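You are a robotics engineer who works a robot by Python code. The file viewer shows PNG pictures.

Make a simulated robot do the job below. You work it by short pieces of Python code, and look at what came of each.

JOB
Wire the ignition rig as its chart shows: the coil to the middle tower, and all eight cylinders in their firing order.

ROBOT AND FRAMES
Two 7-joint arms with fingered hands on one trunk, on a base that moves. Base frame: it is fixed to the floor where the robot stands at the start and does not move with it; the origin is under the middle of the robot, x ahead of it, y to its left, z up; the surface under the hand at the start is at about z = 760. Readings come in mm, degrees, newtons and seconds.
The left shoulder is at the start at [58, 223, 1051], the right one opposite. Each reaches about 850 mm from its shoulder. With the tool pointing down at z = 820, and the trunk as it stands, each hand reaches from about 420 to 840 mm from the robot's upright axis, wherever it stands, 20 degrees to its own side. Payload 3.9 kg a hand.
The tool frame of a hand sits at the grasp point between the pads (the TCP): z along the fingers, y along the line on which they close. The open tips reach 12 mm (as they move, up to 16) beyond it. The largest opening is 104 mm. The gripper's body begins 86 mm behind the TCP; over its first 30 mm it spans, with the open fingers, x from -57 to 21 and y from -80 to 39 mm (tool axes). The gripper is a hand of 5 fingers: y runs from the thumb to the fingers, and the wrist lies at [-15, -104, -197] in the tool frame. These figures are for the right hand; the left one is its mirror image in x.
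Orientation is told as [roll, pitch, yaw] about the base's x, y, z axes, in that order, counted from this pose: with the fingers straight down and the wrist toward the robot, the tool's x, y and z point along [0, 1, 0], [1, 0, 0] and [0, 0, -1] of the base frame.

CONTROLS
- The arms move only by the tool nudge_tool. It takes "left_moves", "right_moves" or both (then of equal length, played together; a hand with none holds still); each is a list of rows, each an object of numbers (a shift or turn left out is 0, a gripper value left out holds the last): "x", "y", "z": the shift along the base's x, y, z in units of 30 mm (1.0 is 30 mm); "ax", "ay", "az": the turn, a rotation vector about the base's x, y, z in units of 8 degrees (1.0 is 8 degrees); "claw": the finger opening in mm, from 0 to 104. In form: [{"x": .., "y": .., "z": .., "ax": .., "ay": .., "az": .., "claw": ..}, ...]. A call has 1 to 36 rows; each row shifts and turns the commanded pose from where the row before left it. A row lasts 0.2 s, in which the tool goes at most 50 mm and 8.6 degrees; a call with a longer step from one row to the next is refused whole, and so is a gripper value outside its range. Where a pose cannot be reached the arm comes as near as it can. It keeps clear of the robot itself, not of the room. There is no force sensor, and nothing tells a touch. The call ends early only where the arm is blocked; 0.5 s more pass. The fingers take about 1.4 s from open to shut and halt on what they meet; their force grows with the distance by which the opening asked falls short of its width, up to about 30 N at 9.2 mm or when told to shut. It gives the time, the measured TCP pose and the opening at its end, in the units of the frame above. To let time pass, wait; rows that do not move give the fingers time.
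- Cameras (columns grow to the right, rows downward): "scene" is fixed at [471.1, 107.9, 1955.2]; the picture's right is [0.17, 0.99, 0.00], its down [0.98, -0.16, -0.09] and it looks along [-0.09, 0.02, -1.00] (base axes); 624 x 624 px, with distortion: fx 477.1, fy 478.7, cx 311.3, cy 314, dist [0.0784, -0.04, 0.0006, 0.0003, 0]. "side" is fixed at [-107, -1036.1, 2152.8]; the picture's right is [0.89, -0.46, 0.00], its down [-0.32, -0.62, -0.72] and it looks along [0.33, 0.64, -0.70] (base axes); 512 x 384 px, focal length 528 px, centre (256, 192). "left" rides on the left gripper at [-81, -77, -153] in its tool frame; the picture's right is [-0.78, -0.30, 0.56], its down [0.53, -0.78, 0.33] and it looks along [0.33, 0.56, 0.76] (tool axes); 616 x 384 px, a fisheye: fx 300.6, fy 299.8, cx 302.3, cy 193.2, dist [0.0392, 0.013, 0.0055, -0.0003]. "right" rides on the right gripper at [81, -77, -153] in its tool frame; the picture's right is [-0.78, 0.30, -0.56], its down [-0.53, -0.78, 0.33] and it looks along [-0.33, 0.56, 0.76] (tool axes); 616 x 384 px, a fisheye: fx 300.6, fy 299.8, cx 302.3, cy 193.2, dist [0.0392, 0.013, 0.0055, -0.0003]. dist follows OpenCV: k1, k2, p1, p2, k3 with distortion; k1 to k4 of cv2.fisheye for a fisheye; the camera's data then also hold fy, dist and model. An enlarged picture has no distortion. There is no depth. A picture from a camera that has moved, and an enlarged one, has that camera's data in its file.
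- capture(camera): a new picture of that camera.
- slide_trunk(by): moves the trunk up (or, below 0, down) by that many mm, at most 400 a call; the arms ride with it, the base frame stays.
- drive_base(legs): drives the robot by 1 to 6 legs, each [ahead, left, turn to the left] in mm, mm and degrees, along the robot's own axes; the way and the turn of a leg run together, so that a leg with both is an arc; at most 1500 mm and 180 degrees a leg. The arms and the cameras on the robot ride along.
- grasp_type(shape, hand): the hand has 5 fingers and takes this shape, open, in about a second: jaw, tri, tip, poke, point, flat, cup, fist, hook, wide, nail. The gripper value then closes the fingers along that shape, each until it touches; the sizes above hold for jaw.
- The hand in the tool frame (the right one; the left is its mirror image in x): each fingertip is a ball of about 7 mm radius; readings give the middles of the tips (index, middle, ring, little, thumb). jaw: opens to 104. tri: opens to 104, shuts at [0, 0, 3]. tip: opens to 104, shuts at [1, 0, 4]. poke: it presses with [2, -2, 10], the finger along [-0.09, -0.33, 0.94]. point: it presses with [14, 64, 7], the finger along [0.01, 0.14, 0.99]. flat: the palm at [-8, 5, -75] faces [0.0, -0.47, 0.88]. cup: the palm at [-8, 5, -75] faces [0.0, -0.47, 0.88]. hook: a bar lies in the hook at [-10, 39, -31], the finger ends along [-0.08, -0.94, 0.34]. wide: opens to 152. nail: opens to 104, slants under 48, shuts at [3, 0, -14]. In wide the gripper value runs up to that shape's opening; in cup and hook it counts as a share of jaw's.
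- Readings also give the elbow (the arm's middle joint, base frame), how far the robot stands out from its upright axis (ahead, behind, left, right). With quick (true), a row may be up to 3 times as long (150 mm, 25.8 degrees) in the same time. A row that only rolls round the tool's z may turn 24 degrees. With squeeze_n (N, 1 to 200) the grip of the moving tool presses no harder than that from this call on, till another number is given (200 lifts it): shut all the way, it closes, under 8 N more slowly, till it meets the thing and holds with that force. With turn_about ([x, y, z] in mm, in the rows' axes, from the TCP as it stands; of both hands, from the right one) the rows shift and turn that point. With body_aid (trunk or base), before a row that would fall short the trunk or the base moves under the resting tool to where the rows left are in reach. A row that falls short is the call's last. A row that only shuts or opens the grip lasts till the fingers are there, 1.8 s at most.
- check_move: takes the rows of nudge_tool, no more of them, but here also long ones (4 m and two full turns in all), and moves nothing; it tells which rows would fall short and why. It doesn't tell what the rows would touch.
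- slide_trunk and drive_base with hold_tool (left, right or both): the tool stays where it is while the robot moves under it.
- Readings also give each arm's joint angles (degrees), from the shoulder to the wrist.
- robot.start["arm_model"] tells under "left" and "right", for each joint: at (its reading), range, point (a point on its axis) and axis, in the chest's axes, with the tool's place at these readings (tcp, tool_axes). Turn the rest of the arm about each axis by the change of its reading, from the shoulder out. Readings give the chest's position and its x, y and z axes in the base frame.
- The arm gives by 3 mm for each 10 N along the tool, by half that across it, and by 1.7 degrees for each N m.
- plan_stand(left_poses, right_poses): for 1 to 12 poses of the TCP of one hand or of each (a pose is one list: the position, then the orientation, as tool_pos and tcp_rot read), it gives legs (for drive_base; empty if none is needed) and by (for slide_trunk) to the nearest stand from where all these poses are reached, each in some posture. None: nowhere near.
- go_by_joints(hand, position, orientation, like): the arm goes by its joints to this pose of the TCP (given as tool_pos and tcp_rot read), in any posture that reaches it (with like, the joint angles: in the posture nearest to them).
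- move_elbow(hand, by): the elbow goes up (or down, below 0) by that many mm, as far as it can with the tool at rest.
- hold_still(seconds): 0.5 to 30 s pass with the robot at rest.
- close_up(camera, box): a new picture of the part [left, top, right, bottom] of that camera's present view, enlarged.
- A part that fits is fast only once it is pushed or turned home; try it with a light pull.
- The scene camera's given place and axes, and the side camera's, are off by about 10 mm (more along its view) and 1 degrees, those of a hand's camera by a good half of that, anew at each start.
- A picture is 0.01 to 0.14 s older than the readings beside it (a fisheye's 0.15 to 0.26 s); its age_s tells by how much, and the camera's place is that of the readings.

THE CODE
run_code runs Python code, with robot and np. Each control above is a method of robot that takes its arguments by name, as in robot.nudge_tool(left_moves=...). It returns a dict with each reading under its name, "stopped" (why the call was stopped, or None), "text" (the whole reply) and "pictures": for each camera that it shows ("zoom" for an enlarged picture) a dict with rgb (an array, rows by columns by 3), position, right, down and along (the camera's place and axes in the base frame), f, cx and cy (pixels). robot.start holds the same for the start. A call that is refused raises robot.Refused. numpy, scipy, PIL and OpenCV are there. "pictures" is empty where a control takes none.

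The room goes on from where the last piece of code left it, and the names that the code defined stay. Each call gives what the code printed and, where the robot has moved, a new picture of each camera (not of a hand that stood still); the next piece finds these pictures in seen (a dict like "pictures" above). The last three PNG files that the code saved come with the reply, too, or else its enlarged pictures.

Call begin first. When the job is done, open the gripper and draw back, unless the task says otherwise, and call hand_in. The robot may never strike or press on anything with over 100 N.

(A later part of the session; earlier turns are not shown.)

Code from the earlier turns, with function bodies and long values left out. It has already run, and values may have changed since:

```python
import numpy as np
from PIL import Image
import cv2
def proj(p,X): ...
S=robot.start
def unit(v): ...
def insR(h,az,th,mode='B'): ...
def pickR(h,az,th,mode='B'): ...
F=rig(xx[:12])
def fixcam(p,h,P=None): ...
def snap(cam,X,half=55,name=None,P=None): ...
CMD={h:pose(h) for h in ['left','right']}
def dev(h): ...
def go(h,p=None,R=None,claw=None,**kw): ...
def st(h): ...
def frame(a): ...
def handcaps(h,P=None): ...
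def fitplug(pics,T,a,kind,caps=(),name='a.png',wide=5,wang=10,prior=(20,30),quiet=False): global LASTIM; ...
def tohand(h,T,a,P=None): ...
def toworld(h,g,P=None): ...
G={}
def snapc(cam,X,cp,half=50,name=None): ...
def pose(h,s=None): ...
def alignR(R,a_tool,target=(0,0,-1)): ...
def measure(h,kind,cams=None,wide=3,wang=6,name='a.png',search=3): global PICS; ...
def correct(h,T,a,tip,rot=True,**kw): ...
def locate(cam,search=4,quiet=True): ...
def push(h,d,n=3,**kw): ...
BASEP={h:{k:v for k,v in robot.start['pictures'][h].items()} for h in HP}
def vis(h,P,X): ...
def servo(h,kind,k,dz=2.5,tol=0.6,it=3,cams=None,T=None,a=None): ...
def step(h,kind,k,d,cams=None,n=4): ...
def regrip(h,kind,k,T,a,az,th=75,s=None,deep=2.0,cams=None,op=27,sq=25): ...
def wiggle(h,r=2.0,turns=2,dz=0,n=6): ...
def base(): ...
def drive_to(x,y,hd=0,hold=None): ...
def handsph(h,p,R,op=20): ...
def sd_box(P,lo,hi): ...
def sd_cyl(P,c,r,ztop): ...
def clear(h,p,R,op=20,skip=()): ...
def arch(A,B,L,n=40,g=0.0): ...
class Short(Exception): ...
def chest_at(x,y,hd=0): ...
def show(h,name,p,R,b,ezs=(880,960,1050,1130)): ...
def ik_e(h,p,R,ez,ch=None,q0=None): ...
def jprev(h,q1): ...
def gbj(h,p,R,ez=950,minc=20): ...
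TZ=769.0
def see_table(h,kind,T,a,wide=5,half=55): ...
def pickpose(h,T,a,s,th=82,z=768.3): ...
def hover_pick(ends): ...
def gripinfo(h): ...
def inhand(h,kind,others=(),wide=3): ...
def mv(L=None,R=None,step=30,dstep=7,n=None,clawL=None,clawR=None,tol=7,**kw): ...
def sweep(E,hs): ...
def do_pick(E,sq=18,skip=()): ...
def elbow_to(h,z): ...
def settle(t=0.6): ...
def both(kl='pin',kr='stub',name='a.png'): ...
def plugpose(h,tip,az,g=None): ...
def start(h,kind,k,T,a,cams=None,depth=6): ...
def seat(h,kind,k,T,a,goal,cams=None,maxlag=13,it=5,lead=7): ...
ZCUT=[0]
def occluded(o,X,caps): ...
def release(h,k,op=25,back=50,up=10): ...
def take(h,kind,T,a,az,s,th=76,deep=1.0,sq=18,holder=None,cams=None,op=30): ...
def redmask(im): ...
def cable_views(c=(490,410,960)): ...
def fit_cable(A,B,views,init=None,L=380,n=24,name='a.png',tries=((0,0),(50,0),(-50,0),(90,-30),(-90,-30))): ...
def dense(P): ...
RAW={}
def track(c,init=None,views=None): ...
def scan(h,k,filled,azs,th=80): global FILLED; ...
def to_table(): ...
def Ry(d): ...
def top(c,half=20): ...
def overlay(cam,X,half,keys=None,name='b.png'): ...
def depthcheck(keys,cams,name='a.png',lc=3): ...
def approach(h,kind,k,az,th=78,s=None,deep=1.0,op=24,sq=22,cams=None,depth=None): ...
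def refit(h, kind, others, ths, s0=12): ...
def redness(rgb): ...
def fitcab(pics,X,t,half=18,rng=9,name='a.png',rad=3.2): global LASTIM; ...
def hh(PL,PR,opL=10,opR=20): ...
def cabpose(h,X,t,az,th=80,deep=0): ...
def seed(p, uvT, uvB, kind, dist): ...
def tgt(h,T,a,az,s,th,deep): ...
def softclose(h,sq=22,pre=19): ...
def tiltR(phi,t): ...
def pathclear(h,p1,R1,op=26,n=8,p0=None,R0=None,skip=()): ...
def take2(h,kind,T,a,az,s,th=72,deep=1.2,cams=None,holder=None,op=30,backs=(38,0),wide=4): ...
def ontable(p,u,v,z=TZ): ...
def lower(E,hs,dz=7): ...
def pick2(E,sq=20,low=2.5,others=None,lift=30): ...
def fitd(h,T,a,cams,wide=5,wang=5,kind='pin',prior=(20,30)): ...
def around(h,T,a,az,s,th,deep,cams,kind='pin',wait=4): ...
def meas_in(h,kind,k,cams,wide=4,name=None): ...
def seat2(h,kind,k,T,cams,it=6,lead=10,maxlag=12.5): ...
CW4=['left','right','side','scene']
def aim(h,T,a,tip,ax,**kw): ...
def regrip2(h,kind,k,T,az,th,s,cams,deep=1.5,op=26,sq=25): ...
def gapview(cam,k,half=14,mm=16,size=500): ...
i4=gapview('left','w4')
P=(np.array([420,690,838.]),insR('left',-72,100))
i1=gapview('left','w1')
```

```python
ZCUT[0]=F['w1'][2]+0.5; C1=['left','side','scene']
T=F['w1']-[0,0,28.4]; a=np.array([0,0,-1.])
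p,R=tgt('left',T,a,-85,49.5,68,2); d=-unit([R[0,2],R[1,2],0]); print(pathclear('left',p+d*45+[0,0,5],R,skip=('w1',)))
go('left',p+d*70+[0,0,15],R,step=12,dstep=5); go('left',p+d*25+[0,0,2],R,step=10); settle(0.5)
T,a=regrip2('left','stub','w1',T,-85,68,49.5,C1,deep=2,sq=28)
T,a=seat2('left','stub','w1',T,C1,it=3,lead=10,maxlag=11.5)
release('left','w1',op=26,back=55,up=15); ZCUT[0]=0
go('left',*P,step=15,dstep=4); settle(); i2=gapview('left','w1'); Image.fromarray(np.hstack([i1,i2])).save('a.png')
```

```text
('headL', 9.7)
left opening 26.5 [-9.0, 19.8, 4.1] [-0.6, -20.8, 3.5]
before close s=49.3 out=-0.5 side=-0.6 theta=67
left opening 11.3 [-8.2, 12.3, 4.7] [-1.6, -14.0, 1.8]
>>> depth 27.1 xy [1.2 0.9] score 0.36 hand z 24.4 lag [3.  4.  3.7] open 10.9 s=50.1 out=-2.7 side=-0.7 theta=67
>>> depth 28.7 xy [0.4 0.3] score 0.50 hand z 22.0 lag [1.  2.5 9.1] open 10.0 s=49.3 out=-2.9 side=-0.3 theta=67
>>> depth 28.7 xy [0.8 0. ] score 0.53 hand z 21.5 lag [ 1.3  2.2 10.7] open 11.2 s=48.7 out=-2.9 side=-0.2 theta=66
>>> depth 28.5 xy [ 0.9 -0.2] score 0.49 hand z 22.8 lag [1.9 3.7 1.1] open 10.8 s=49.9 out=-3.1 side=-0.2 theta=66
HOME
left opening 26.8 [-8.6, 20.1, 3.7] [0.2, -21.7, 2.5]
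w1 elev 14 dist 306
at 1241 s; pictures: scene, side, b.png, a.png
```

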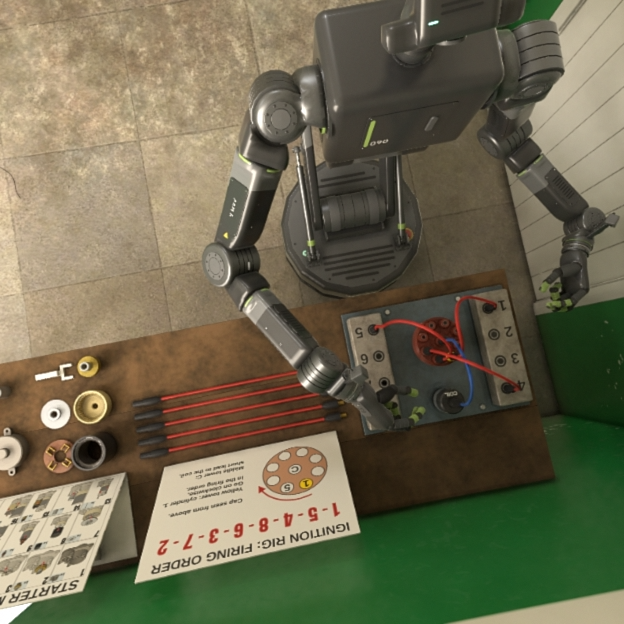

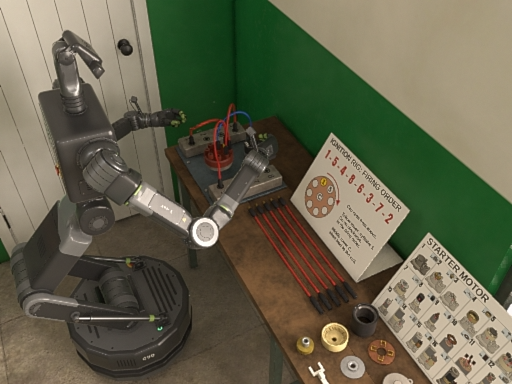

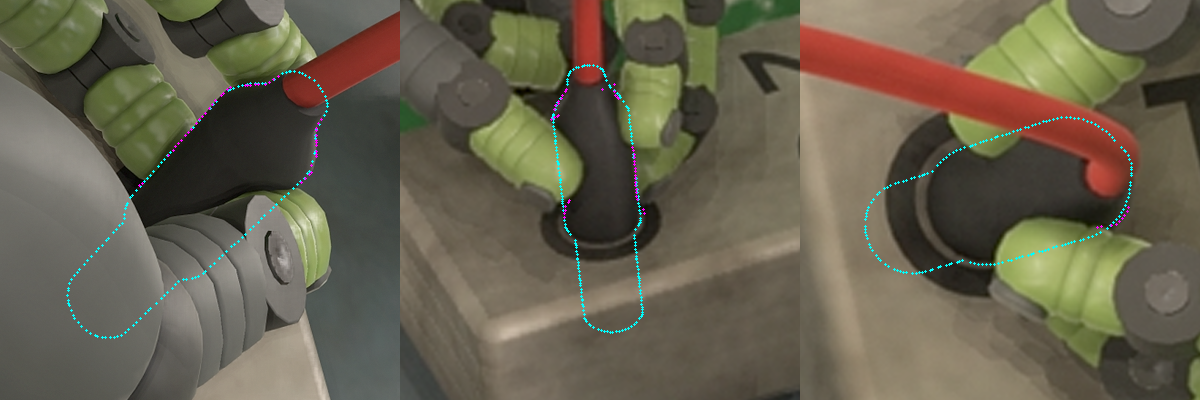

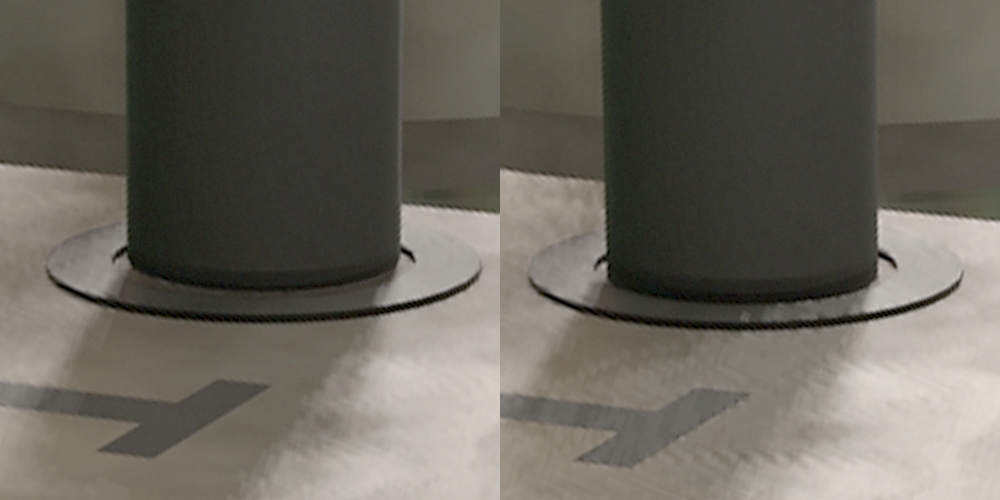

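```python
go('left',[420,680,930],insR('left',-80,75),step=20); go('left',[450,640,1040],insR('left',-88,55),step=20)
go('right',[520,200,1000],insR('right',88,58),step=20); settle()
V=cable_views((490,430,950))
track(4,views=V); im4=np.asarray(Image.open('a.png'))
track(5,init=RAW[5],views=V); track(1,init=RAW[1],views=V); 
Image.fromarray(im4).save('b.png')
scan('right','t2',[],range(135,190,8),th=76)
scan('right','t3',[],range(140,215,10),th=76)
scan('left','t2',[],range(55,110,8),th=78)
scan('left','t7',['t2','w2'],range(90,190,10),th=76)
scan('left','t7',[],range(50,120,10),th=76)
```

```text
[[491, 375, 910], [496, 373, 960], [510, 394, 999], [533, 427, 1019], [558, 464, 1014], [579, 496, 987], [595, 522, 951], [606, 539, 907], [611, 554, 856]] 317
[[514, 398, 910], [508, 396, 961], [491, 387, 1006], [463, 362, 1033], [433, 328, 1024], [419, 299, 991], [417, 287, 946], [420, 285, 899], [420, 273, 856]] 237
[[514, 430, 910], [509, 421, 958], [485, 416, 999], [441, 412, 1010], [405, 430, 988], [395, 463, 957], [403, 500, 929], [414, 534, 899], [419, 553, 856]] 143
right t2 [] 135:t7 4/cab1 -20 | 143:t7 5/cab1 -25 | 151:t7 6/cab1 -24 | 159:C 2/cab1 -26 | 167:t3 -2/cab1 -18 | 175:t3 -4/cab1 -13 | 183:C -7/cab1 -13
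right t3 [] 140:t6 10/cab1 -15 | 150:t6 8/cab1 -13 | 160:t6 6/cab1 -5 | 170:t6 5/cab1 0 | 180:t6 4/cab1 7 | 190:t6 4/cab1 15 | 200:t6 4/cabb 21 | 210:t6 4/cabb 18
left t2 [] 55:t1 -2/cab1 5 | 63:t1 -0/cab1 6 | 71:t1 1/cab1 8 | 79:t1 2/cab1 9 | 87:t1 4/cab1 7 | 95:w1 5/cab1 -6 | 103:w1 2/cab1 -16
left t7 ['t2', 'w2'] 90:t2 -4/cab1 -13 | 100:t2 -2/cab1 -17 | 110:t2 0/cab1 -22 | 120:w1 -0/cab1 -14 | 130:w1 2/cab1 -14 | 140:t2 6/cab1 -9 | 150:t2 9/cab1 -10 | 160:t2 12/cab1 -7 | 170:t3 12/cab1 -10 | 180:t3 12/cab1 -5
left t7 [] 50:t2 4/cabb 17 | 60:t2 4/cabb 18 | 70:t2 4/cab1 10 | 80:t2 4/cab1 -0 | 90:t2 4/cab1 -13 | 100:w1 3/cab1 -17 | 110:w1 3/cab1 -22
at 1249 s; pictures: scene, right, left, side, a.png, b.png
```

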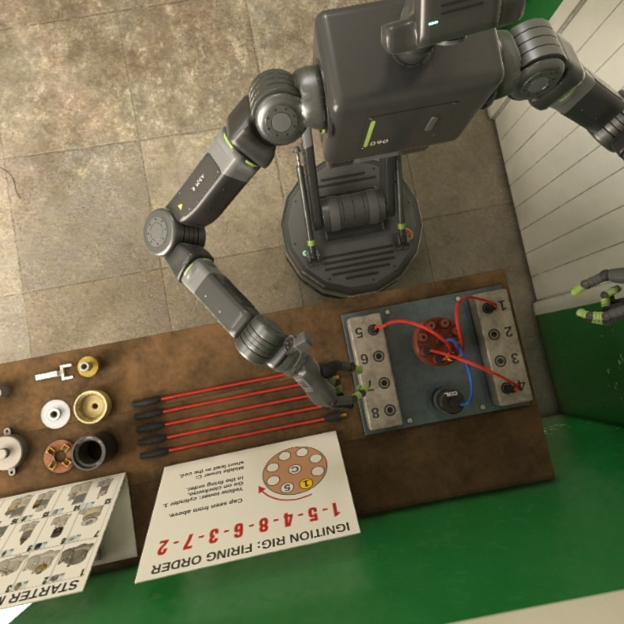

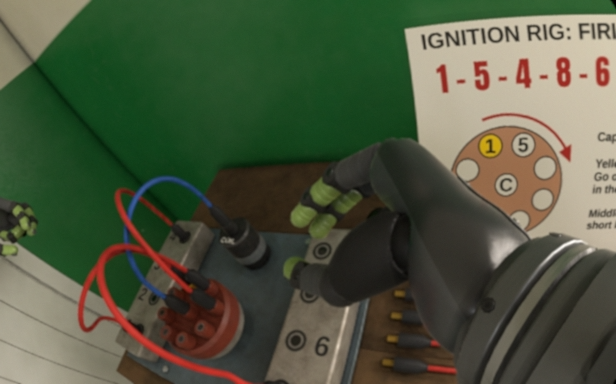

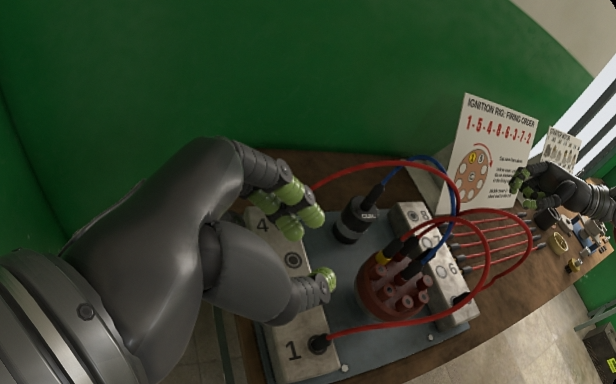

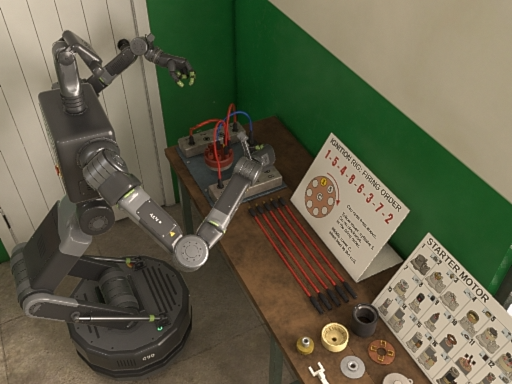

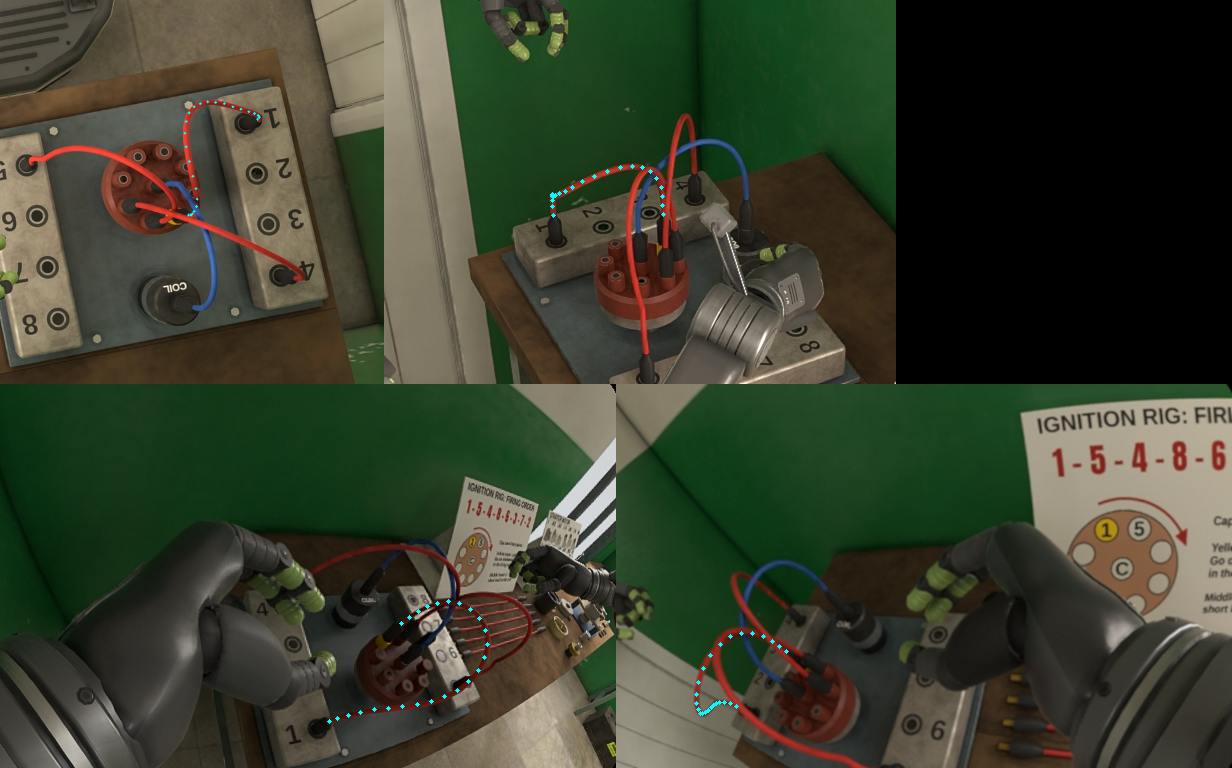

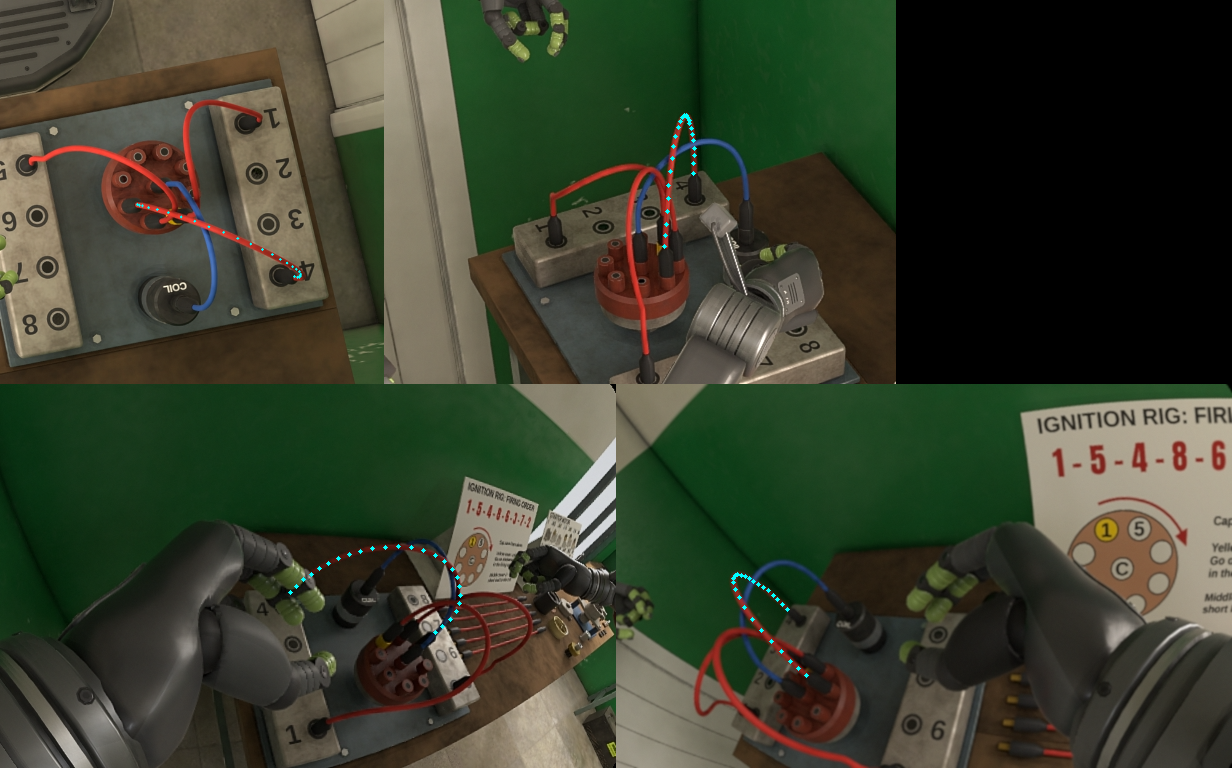

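```python
def to_leads(y=-70):
    b=base(); mv(L=([450+b[0],b[1]+200,1150],insR('left',-90,50)),R=([450+b[0],b[1]-190,1030],insR('right',90,45)),step=25)
    drive_to(-20,y)
print(pathclear('left',[450,560,1150],insR('left',-90,50)))
to_leads()
elbow_to('left',1100); elbow_to('right',1060)
mv(L=([470,143,940],pickR('left',90,82)),R=([470,-290,940],pickR('right',-90,82)),step=20,clawL=26,clawR=26); st('left'); st('right')
E=hover_pick({'left':('pin',np.array([484,175,TZ]),np.array([0,1,0.]),31),'right':('stub',np.array([484,-331,TZ]),np.array([0,-1,0.]),42.5)})
```

```text
('cab1', 160.8)
base [-19.8 -59.4  -0.1]
left elbow [128.7, 463.0, 1101.1] [ 60.  68. -28. 117.  95. -64.  62.]
left cmd [470. 143. 940.] [ 8.  0. -0.] dev [-1.  -0.8  0.3] [0.2 0.  0.1] open 26.4 tips [-8.6, 20.1, 3.7] [0.4, -20.7, 3.1] q [67, 46, -62, 118, 42, -94, 56] elb [226, 387, 1059]
right cmd [ 470. -290.  940.] [-8.  0.  0.] dev [1.  1.2 1.3] [-0.   0.3  0.1] open 26.1 tips [8.7, 19.9, 4.2] [0.1, -20.6, 3.1] q [61, 48, -53, 118, 41, -94, 50] elb [207, -514, 1043]
left plug [482.5 172.  768. ] [0.041, 0.991, -0.128] -> on table [482.2 171.3 769. ] [-0.003, 1.0, 0.0]
left cmd [484.5 143.5 831.9] [ 8.  0. -0.] dev [ 1.8 -0.9 -0.2] [0.1 0.1 0.1] open 26.4 tips [-8.6, 20.1, 3.7] [0.4, -20.7, 3.1] q [57, 45, -68, 109, 29, -81, 58] elb [211, 380, 1018]
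right plug [ 484.5 -329.7  770.2] [0.049, -0.991, -0.127] -> on table [ 484.9 -330.5  769. ] [-0.002, -1.0, 0.0]
right cmd [ 484.5 -288.   831.9] [-8.  0.  0.] dev [1.5 2.2 1.4] [-0.1 -0.  -0. ] open 26.1 tips [8.7, 19.9, 4.2] [0.1, -20.6, 3.1] q [51, 46, -60, 110, 29, -80, 53] elb [192, -507, 1005]
at 1261 s; pictures: scene, right, left, side, a.png
```

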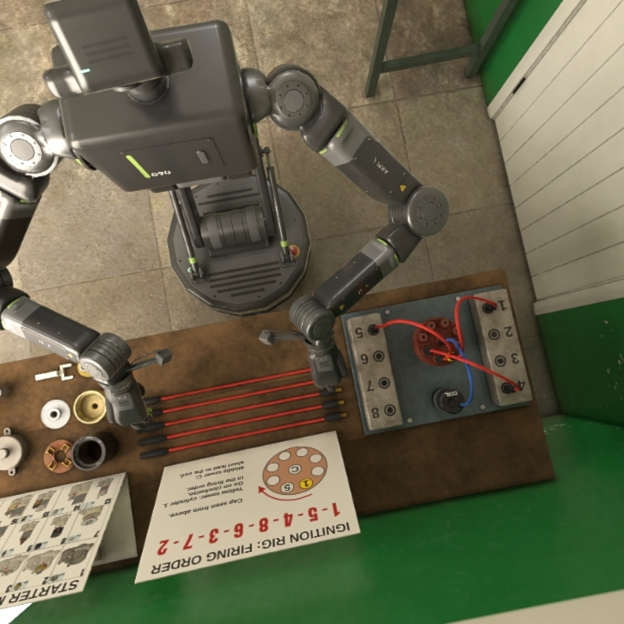

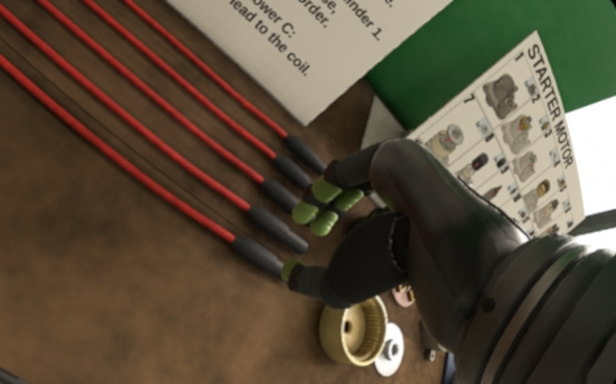

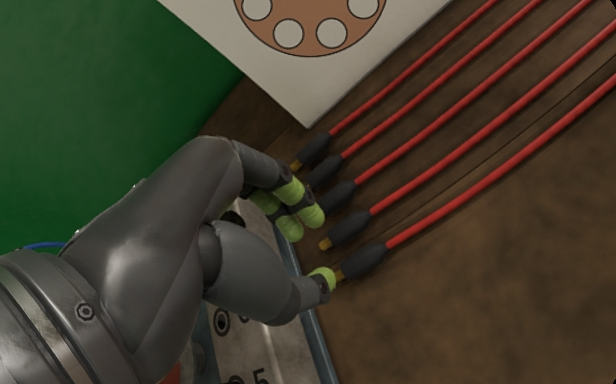

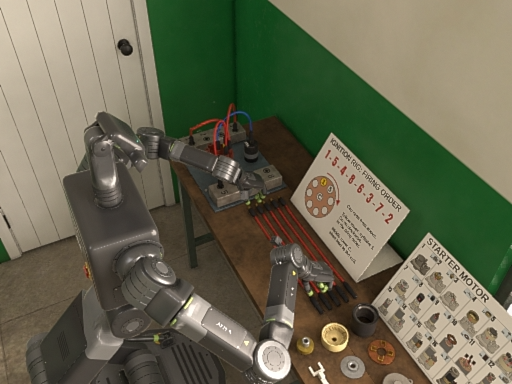

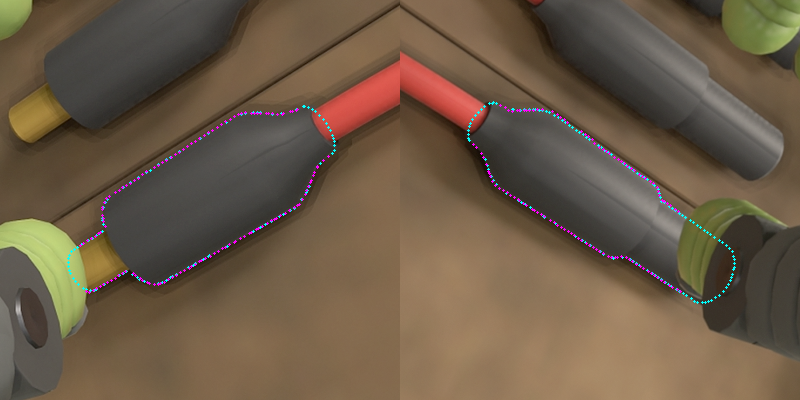

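```python
sweep(E,['left','right']); print(E)
```

```text
left plug [454.5 168.6 768.4] [-0.071, 0.992, -0.102] -> on table [454.2 168.1 769. ] [-0.132, 0.991, 0.0]
left cmd [455.2 138.5 778.4] [8.  0.  0.2] dev [-0.  -0.2  0.1] [ 0.2  0.  -0.1] open 26.7 tips [-7.3, 20.2, 4.2] [0.4, -20.7, 3.1] q [50, 46, -71, 111, 22, -77, 64] elb [189, 382, 996]
right plug [ 467.6 -331.5  765.9] [-0.002, -0.996, -0.087] -> on table [ 465.8 -328.6  769. ] [-0.057, -0.998, 0.0]
right cmd [ 458.8 -289.2  778.8] [-8.   0.  -0.1] dev [1.6 0.3 0.9] [ 0.1 -0.3  0.1] open 26.9 tips [9.2, 21.5, 3.7] [0.1, -20.6, 3.1] q [43, 47, -62, 111, 22, -75, 56] elb [165, -515, 986]
{'left': ('pin', array([454.2, 168.1, 769. ]), array([-0.1,  1. ,  0. ]), 31), 'right': ('stub', array([ 465.8, -328.6,  769. ]), array([-0.1, -1. ,  0. ]), 42.5)}
at 1267 s; pictures: scene, right, left, side, b.png
```

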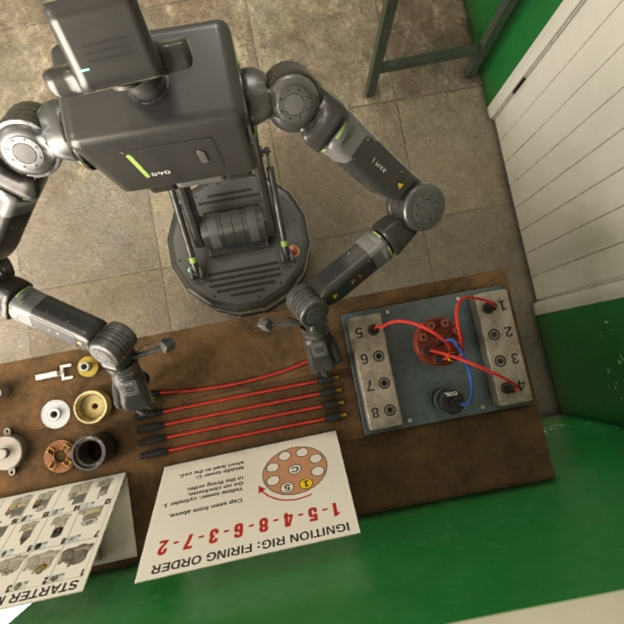

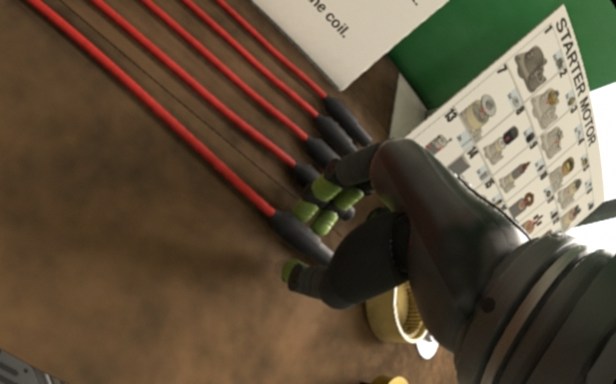

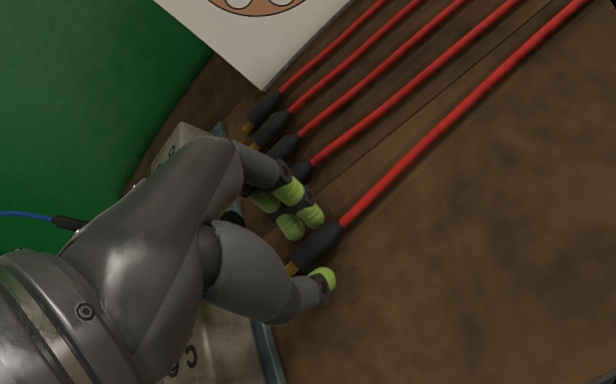

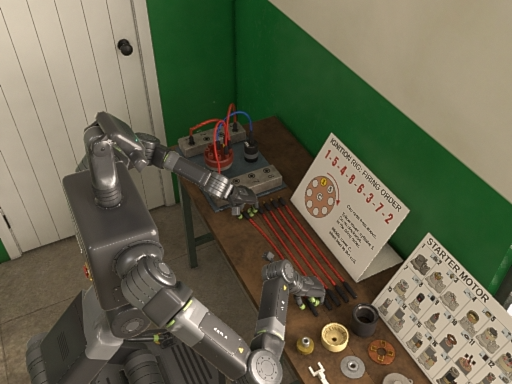

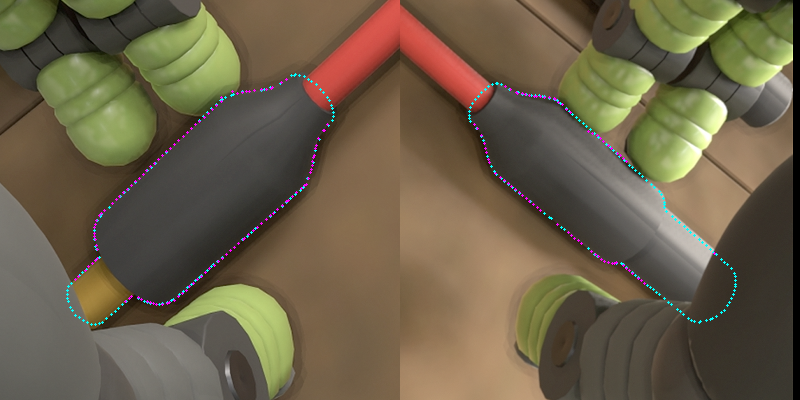

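```python
E['left']=E['left'][:3]+(30.5,); E['right']=E['right'][:3]+(42,)
pick2(E,sq=20); ia=np.asarray(Image.open('a.png'))
assert S['left_opening']>7 and S['right_opening']>7
mv(L=([445,125,865],insR('left',-90,5)),R=([450,-282,865],insR('right',90,5)),step=15,dstep=5)
mv(L=([430,95,920],insR('left',-90,35)),R=([430,-265,910],insR('right',90,35)),step=15,dstep=6)
elbow_to('left',940); elbow_to('right',940)
mv(L=([430,45,1000],insR('left',-90,72)),R=([430,-190,1000],insR('right',90,68)),step=15,dstep=6)
both(name='b.png'); st('left'); st('right')
```

```text
left cmd [459.6 137.2 769.4] [8.  0.  7.6] dev [0.8 1.1 4.3] [-0.1 -0.6 -0.1] open 25.1 tips [-8.0, 18.2, 4.5] [0.4, -20.7, 3.1] q [50, 42, -71, 109, 19, -82, 70] elb [198, 371, 990]
    s=29.8 out=1.1 side=-1.3 theta=82
right cmd [ 468.9 -286.5  769.4] [-8.   0.  -3.2] dev [-0.1  0.6  4. ] [ 0.2 -0.2  0. ] open 27.2 tips [8.4, 20.5, 4.3] [0.1, -20.6, 3.1] q [43, 44, -61, 108, 20, -77, 58] elb [172, -501, 977]
    s=42.3 out=0.8 side=0.4 theta=82
left cmd [459.6 137.2 799.4] [8.  0.  7.6] dev [ 0.3  0.6 -2. ] [-0.   0.  -0.1] open 7.8 tips [-8.2, 10.0, 4.6] [0.2, -14.7, 2.8] q [52, 43, -70, 111, 22, -85, 68] elb [202, 371, 996]
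  in hand left [32.4 -2.9 10.3] [0.977, 0.019, 0.213] s=33.0 out=-0.4 side=-2.5 theta=78
right cmd [ 468.9 -286.5  799.4] [-8.   0.  -3.2] dev [-0.7  3.5 -1.2] [-0.1  0.2 -0.1] open 9.4 tips [9.3, 11.1, 4.3] [1.4, -14.2, 3.6] q [46, 45, -61, 110, 23, -81, 58] elb [178, -504, 989]
  in hand right [-42.7   0.8  17.5] [-0.951, 0.062, 0.302] s=44.9 out=0.3 side=-1.0 theta=72
left elbow [105.3, 389.6, 941.8] [ 23.  45. -19. 124.  54. -68.  53.]
right elbow [80.1, -520.4, 944.1] [ 17.  47. -10. 120.  60. -67.  44.]
  in hand left [35.  -1.5 11.7] [0.994, 0.006, 0.109] s=35.7 out=4.2 side=-0.7 theta=84
  in hand right [-47.    1.5   9.1] [-0.987, 0.095, 0.127] s=47.3 out=-0.5 side=-1.9 theta=83
left cmd [ 430.   45. 1000.] [-72.   0.   0.] dev [-1.3  1.8  0.7] [-0.1 -0.1 -0.1] open 6.6 tips [-8.1, 11.0, 4.2] [1.0, -14.7, 3.1] q [15, 36, -8, 121, 74, -51, 53] elb [86, 350, 900]
right cmd [ 430. -190. 1000.] [68.  0.  0.] dev [ 0.8  2.  -0.7] [ 0.1 -0.1 -0.1] open 9.1 tips [8.2, 10.4, 4.3] [-2.7, -14.7, 2.2] q [16, 35, -4, 121, 74, -57, 51] elb [86, -474, 902]
at 1283 s; pictures: scene, right, left, side, a.png, b.png
```

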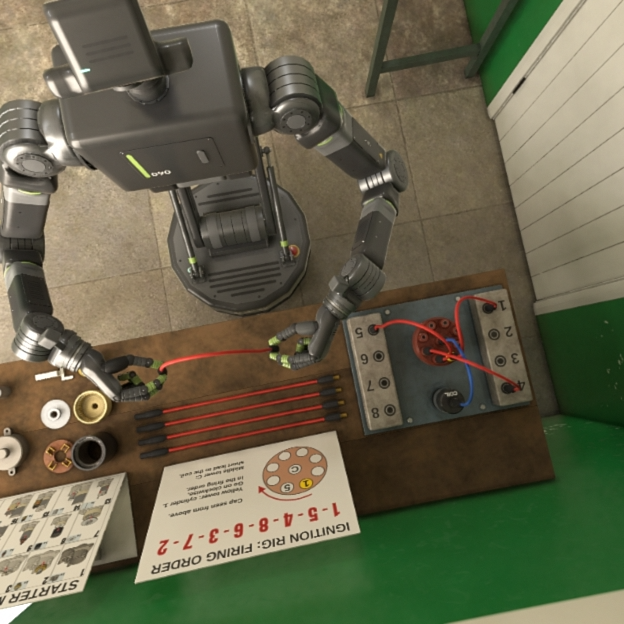

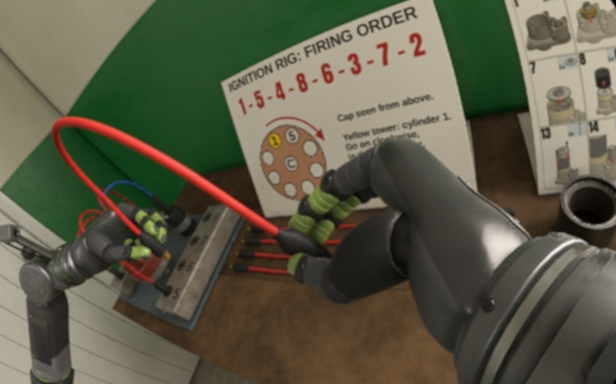

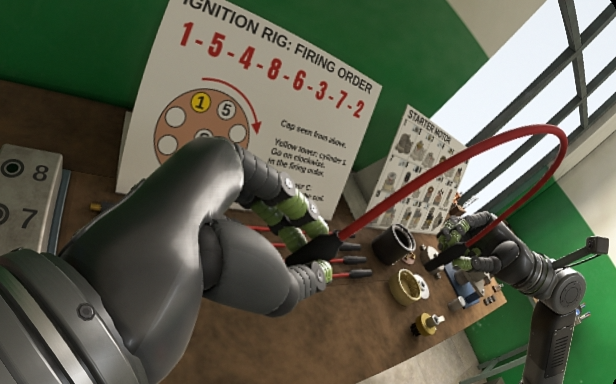

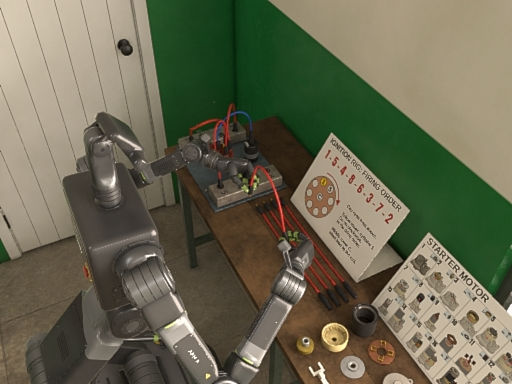

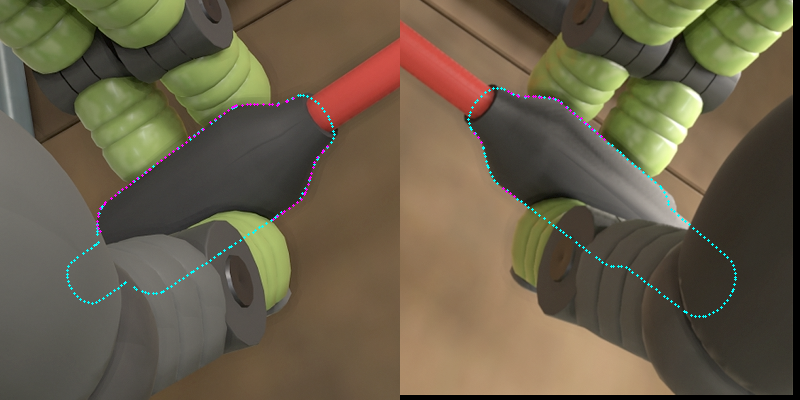

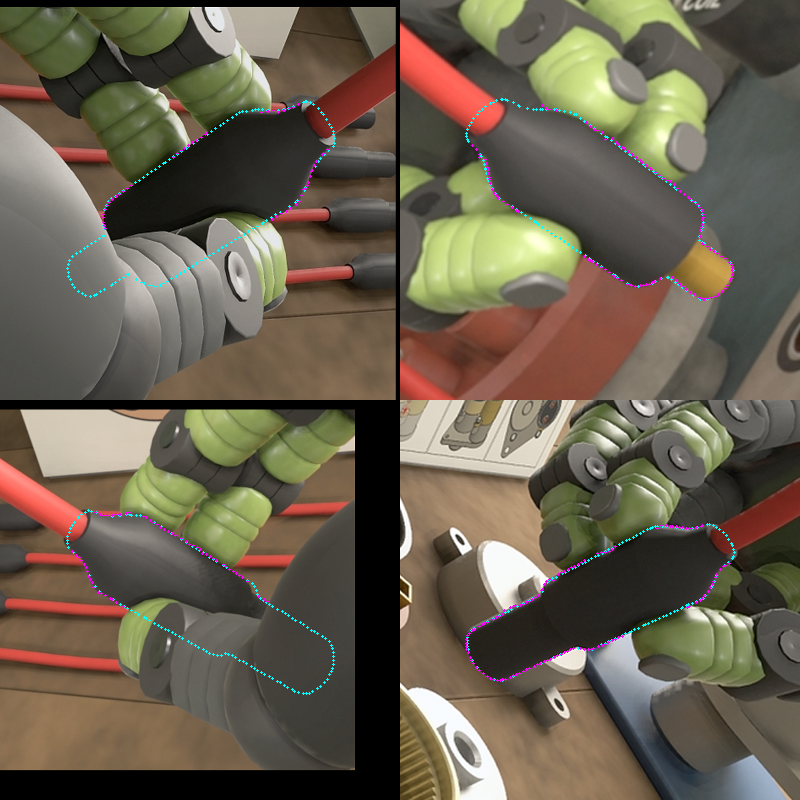

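```python
g=G['left']; ims=[]
for i in range(2):
    P=pose('left'); T,a=toworld('left',g,P); z=snap('left',T-a*27,52)
    T,a=fitplug([z],T,a,'pin',caps=handcaps('left'),name=None,wide=3,wang=2,prior=(20,1)); G['left']=tohand('left',T,a); print(gripinfo('left'),S['left_opening'],S['left_fingertips']); ims.append(cv2.resize(np.clip(255*(np.asarray(z['rgb'])/255.)**0.7,0,255).astype(np.uint8),(616,616)))
    if i==0: settle(8)
Image.fromarray(np.hstack(ims)).save('a.png')
```

```text
tip [426.2  46.6 966.5] axis [0.042, 0.098, -0.994] n [(80, 83)] med 0.06 inl 0.96
s=33.2 out=0.0 side=-2.8 theta=78 6.6 [[-8.1, 11.0, 4.2], [10.6, 11.2, 4.1], [25.8, -4.6, -66.8], [36.4, -4.7, -70.3], [1.0, -14.7, 3.1]]
tip [426.5  46.8 966.1] axis [0.049, 0.103, -0.993] n [(79, 84)] med 0.06 inl 0.96
s=33.5 out=0.1 side=-2.8 theta=78 6.6 [[-8.1, 11.0, 4.2], [10.6, 11.2, 4.1], [25.8, -4.6, -66.8], [36.4, -4.7, -70.3], [1.0, -14.7, 3.1]]
at 1291 s; pictures: scene, side, a.png
```

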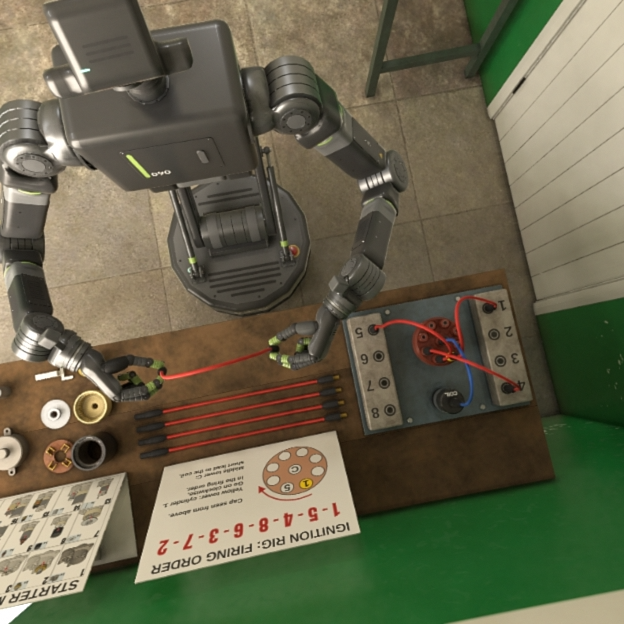

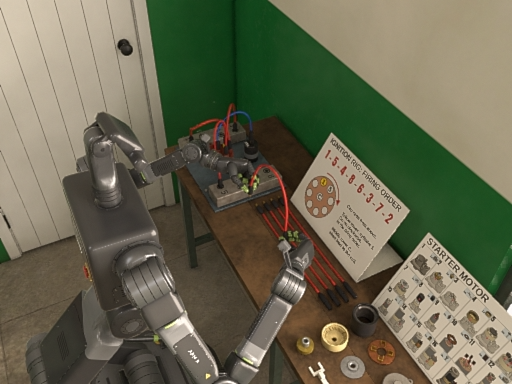

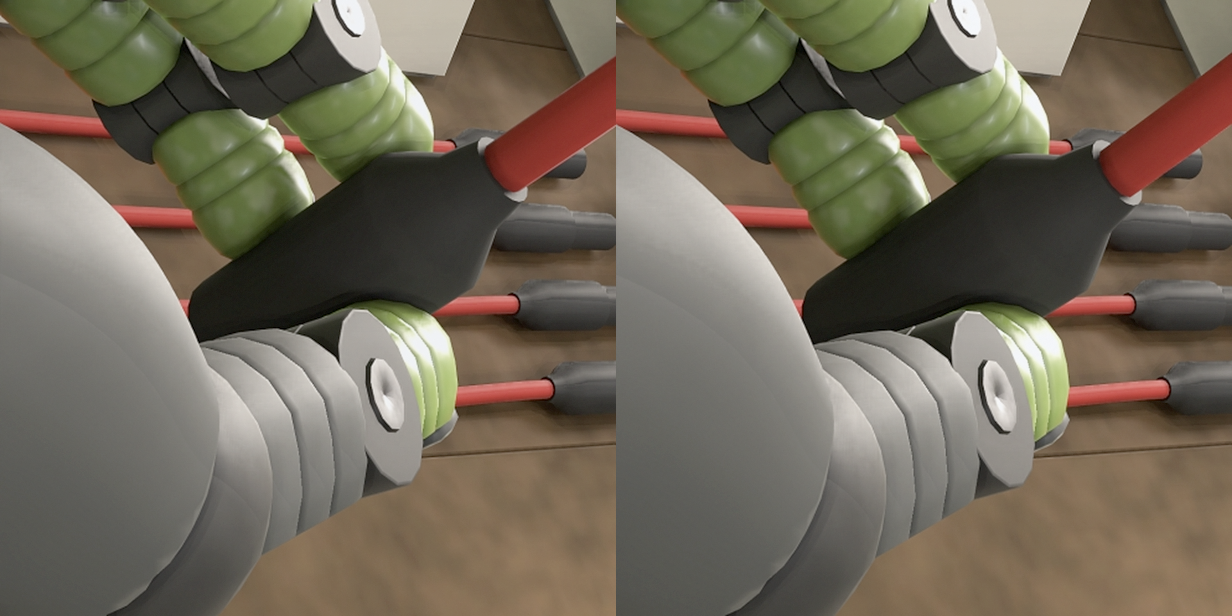

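```python
G['left']=(np.array([33.5,-2.3,10.8]),unit([0.988,0.01,0.15]))
mv(L=([450,55,1130],insR('left',-90,70)),R=([455,-165,1150],insR('right',90,60)),step=15,dstep=5)
drive_to(-10,330)
p1,R1=plugpose('left',F['t7']+[25,75,170],-108); p2,R2=plugpose('left',F['t7']+[17,48,16],-110)
print(pathclear('left',p1,R1,op=12),pathclear('left',p2,R2,op=12,p0=p1,R0=R1))
mv(L=(p1,R1),R=([490,340,1190],insR('right',95,48)),step=12,dstep=4); elbow_to('left',950); st('left'); st('right')
mv(L=(p2,R2),R=([495,345,1165],insR('right',97,38)),step=12,dstep=4); settle()
C7=['left','right','side','scene']
T,a=measure('left','pin',C7,wide=3,wang=6,search=6); st('left'); st('right')
```

```text
base [-10.1 333.   -0.2]
('cab4', 88.4) ('cab1', 40.3)
left cmd [ 488.2  531.8 1075.1] [-81.4   0.6 -18. ] dev [-0.4  2.4 -1.3] [-0.1 -0.   0.3] open 7.5 tips [-8.9, 10.0, 4.2] [0.5, -15.3, 3.5] q [36, 36, -1, 89, 109, -77, 30] elb [179, 743, 943]
right cmd [ 490.  340. 1190.] [48.  0.  5.] dev [-0.4 -1.2  0.9] [-0.2 -0.2 -0.2] open 10.8 tips [7.7, 10.0, 3.0] [0.0, -13.9, 1.2] q [74, 20, -32, 105, 62, -87, 74] elb [315, 8, 1074]
tip [473.5 503.4 886.8] axis [-0.023, 0.021, -1.0] n [(65, 68), (99, 127), (90, 118), (101, 148)] med 0.15 inl 0.72
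  in hand [34.4 -3.6 10.8] [0.991, -0.019, 0.136] hand-cmd [-1.3  2.7  1.2]
left cmd [480.4 504.7 921.1] [-81.4   0.6 -20. ] dev [-1.3  3.4  0.9] [-0.1 -0.   0.3] open 7.5 tips [-7.7, 11.1, 4.1] [-0.6, -16.3, 3.6] q [25, 28, -3, 79, 107, -77, 9] elb [147, 705, 898]
right cmd [ 495.  345. 1165.] [38.  0.  7.] dev [-0.7  0.4  1.2] [ 0.1  0.  -0.1] open 10.2 tips [8.2, 10.5, 3.9] [-1.3, -14.6, 3.1] q [77, 18, -37, 102, 61, -90, 69] elb [322, 16, 1088]
at 1306 s; pictures: scene, right, left, side, a.png
```

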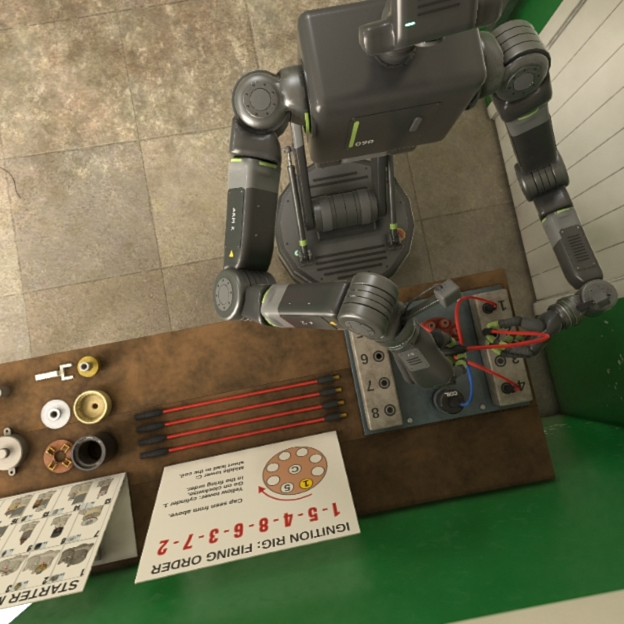

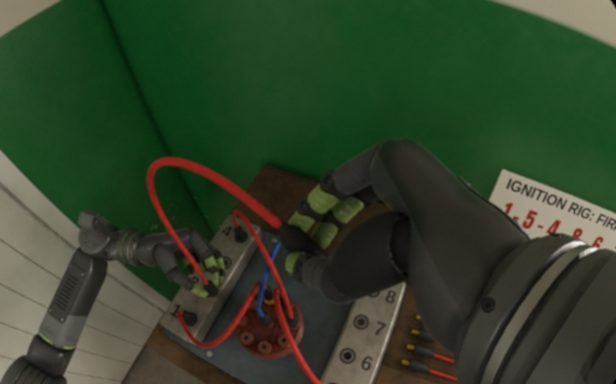

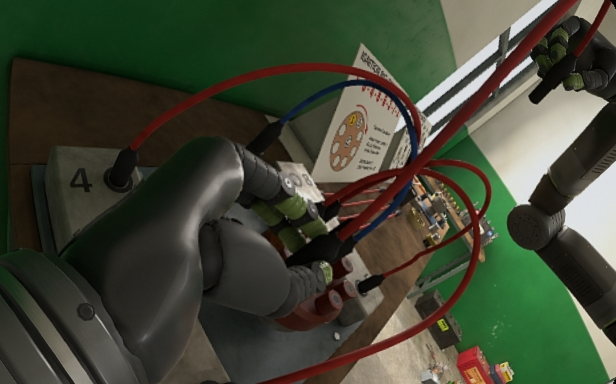

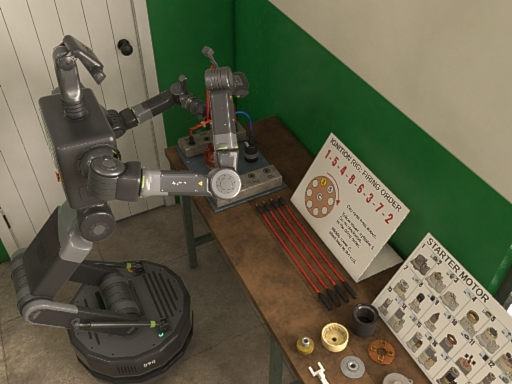

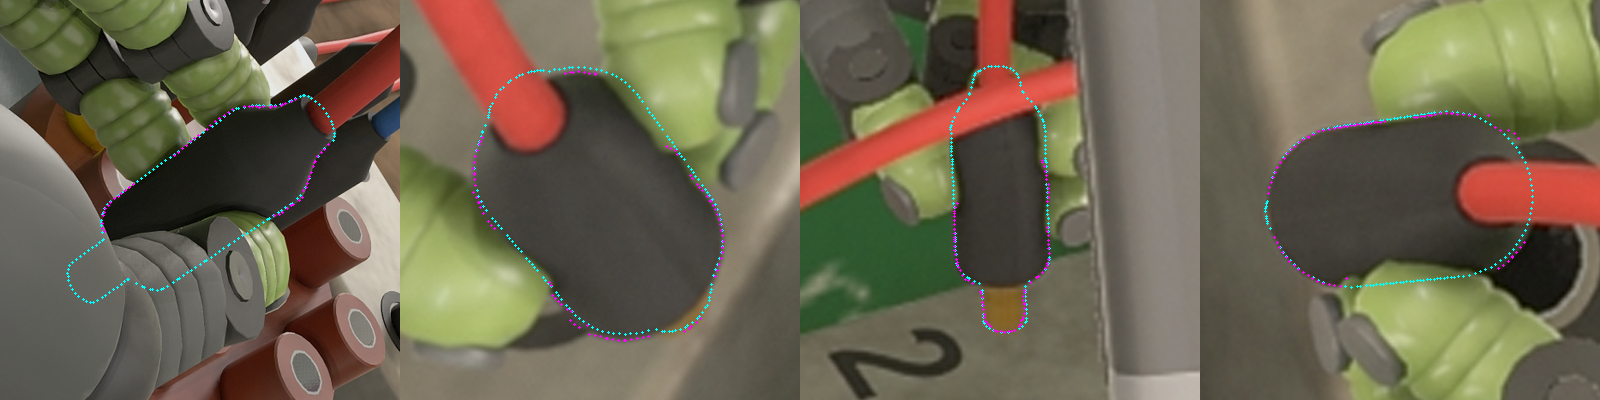

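```python
p,R=CMD['left']; Rd=alignR(np.eye(3),a); pn=F['t7']+[0,0,8]+Rd@(p-T); print(pathclear('left',pn,Rd@R,op=12,skip=('t7',)))
mv(L=(pn,Rd@R),R=([530,295,1155],insR('right',105,40)),step=6,dstep=2); settle(); ZCUT[0]=F['t7'][2]+0.5
T,a=measure('left','pin',C7,wide=3,wang=4); print(T-F['t7'],gripinfo('left'))
```

```text
('cab1', 14.0)
tip [458.1 449.6 878.4] axis [0.014, -0.004, -1.0] n [(55, 60), (80, 131), (109, 117), (77, 148)] med 0.18 inl 0.67
  in hand [34.5 -2.5 11.4] [0.991, 0.0, 0.131] hand-cmd [-2.7  1.1  1.3]
[-0.8 -2.7  8. ] s=35.2 out=3.2 side=-1.5 theta=82
at 1309 s; pictures: scene, right, left, side, a.png
```

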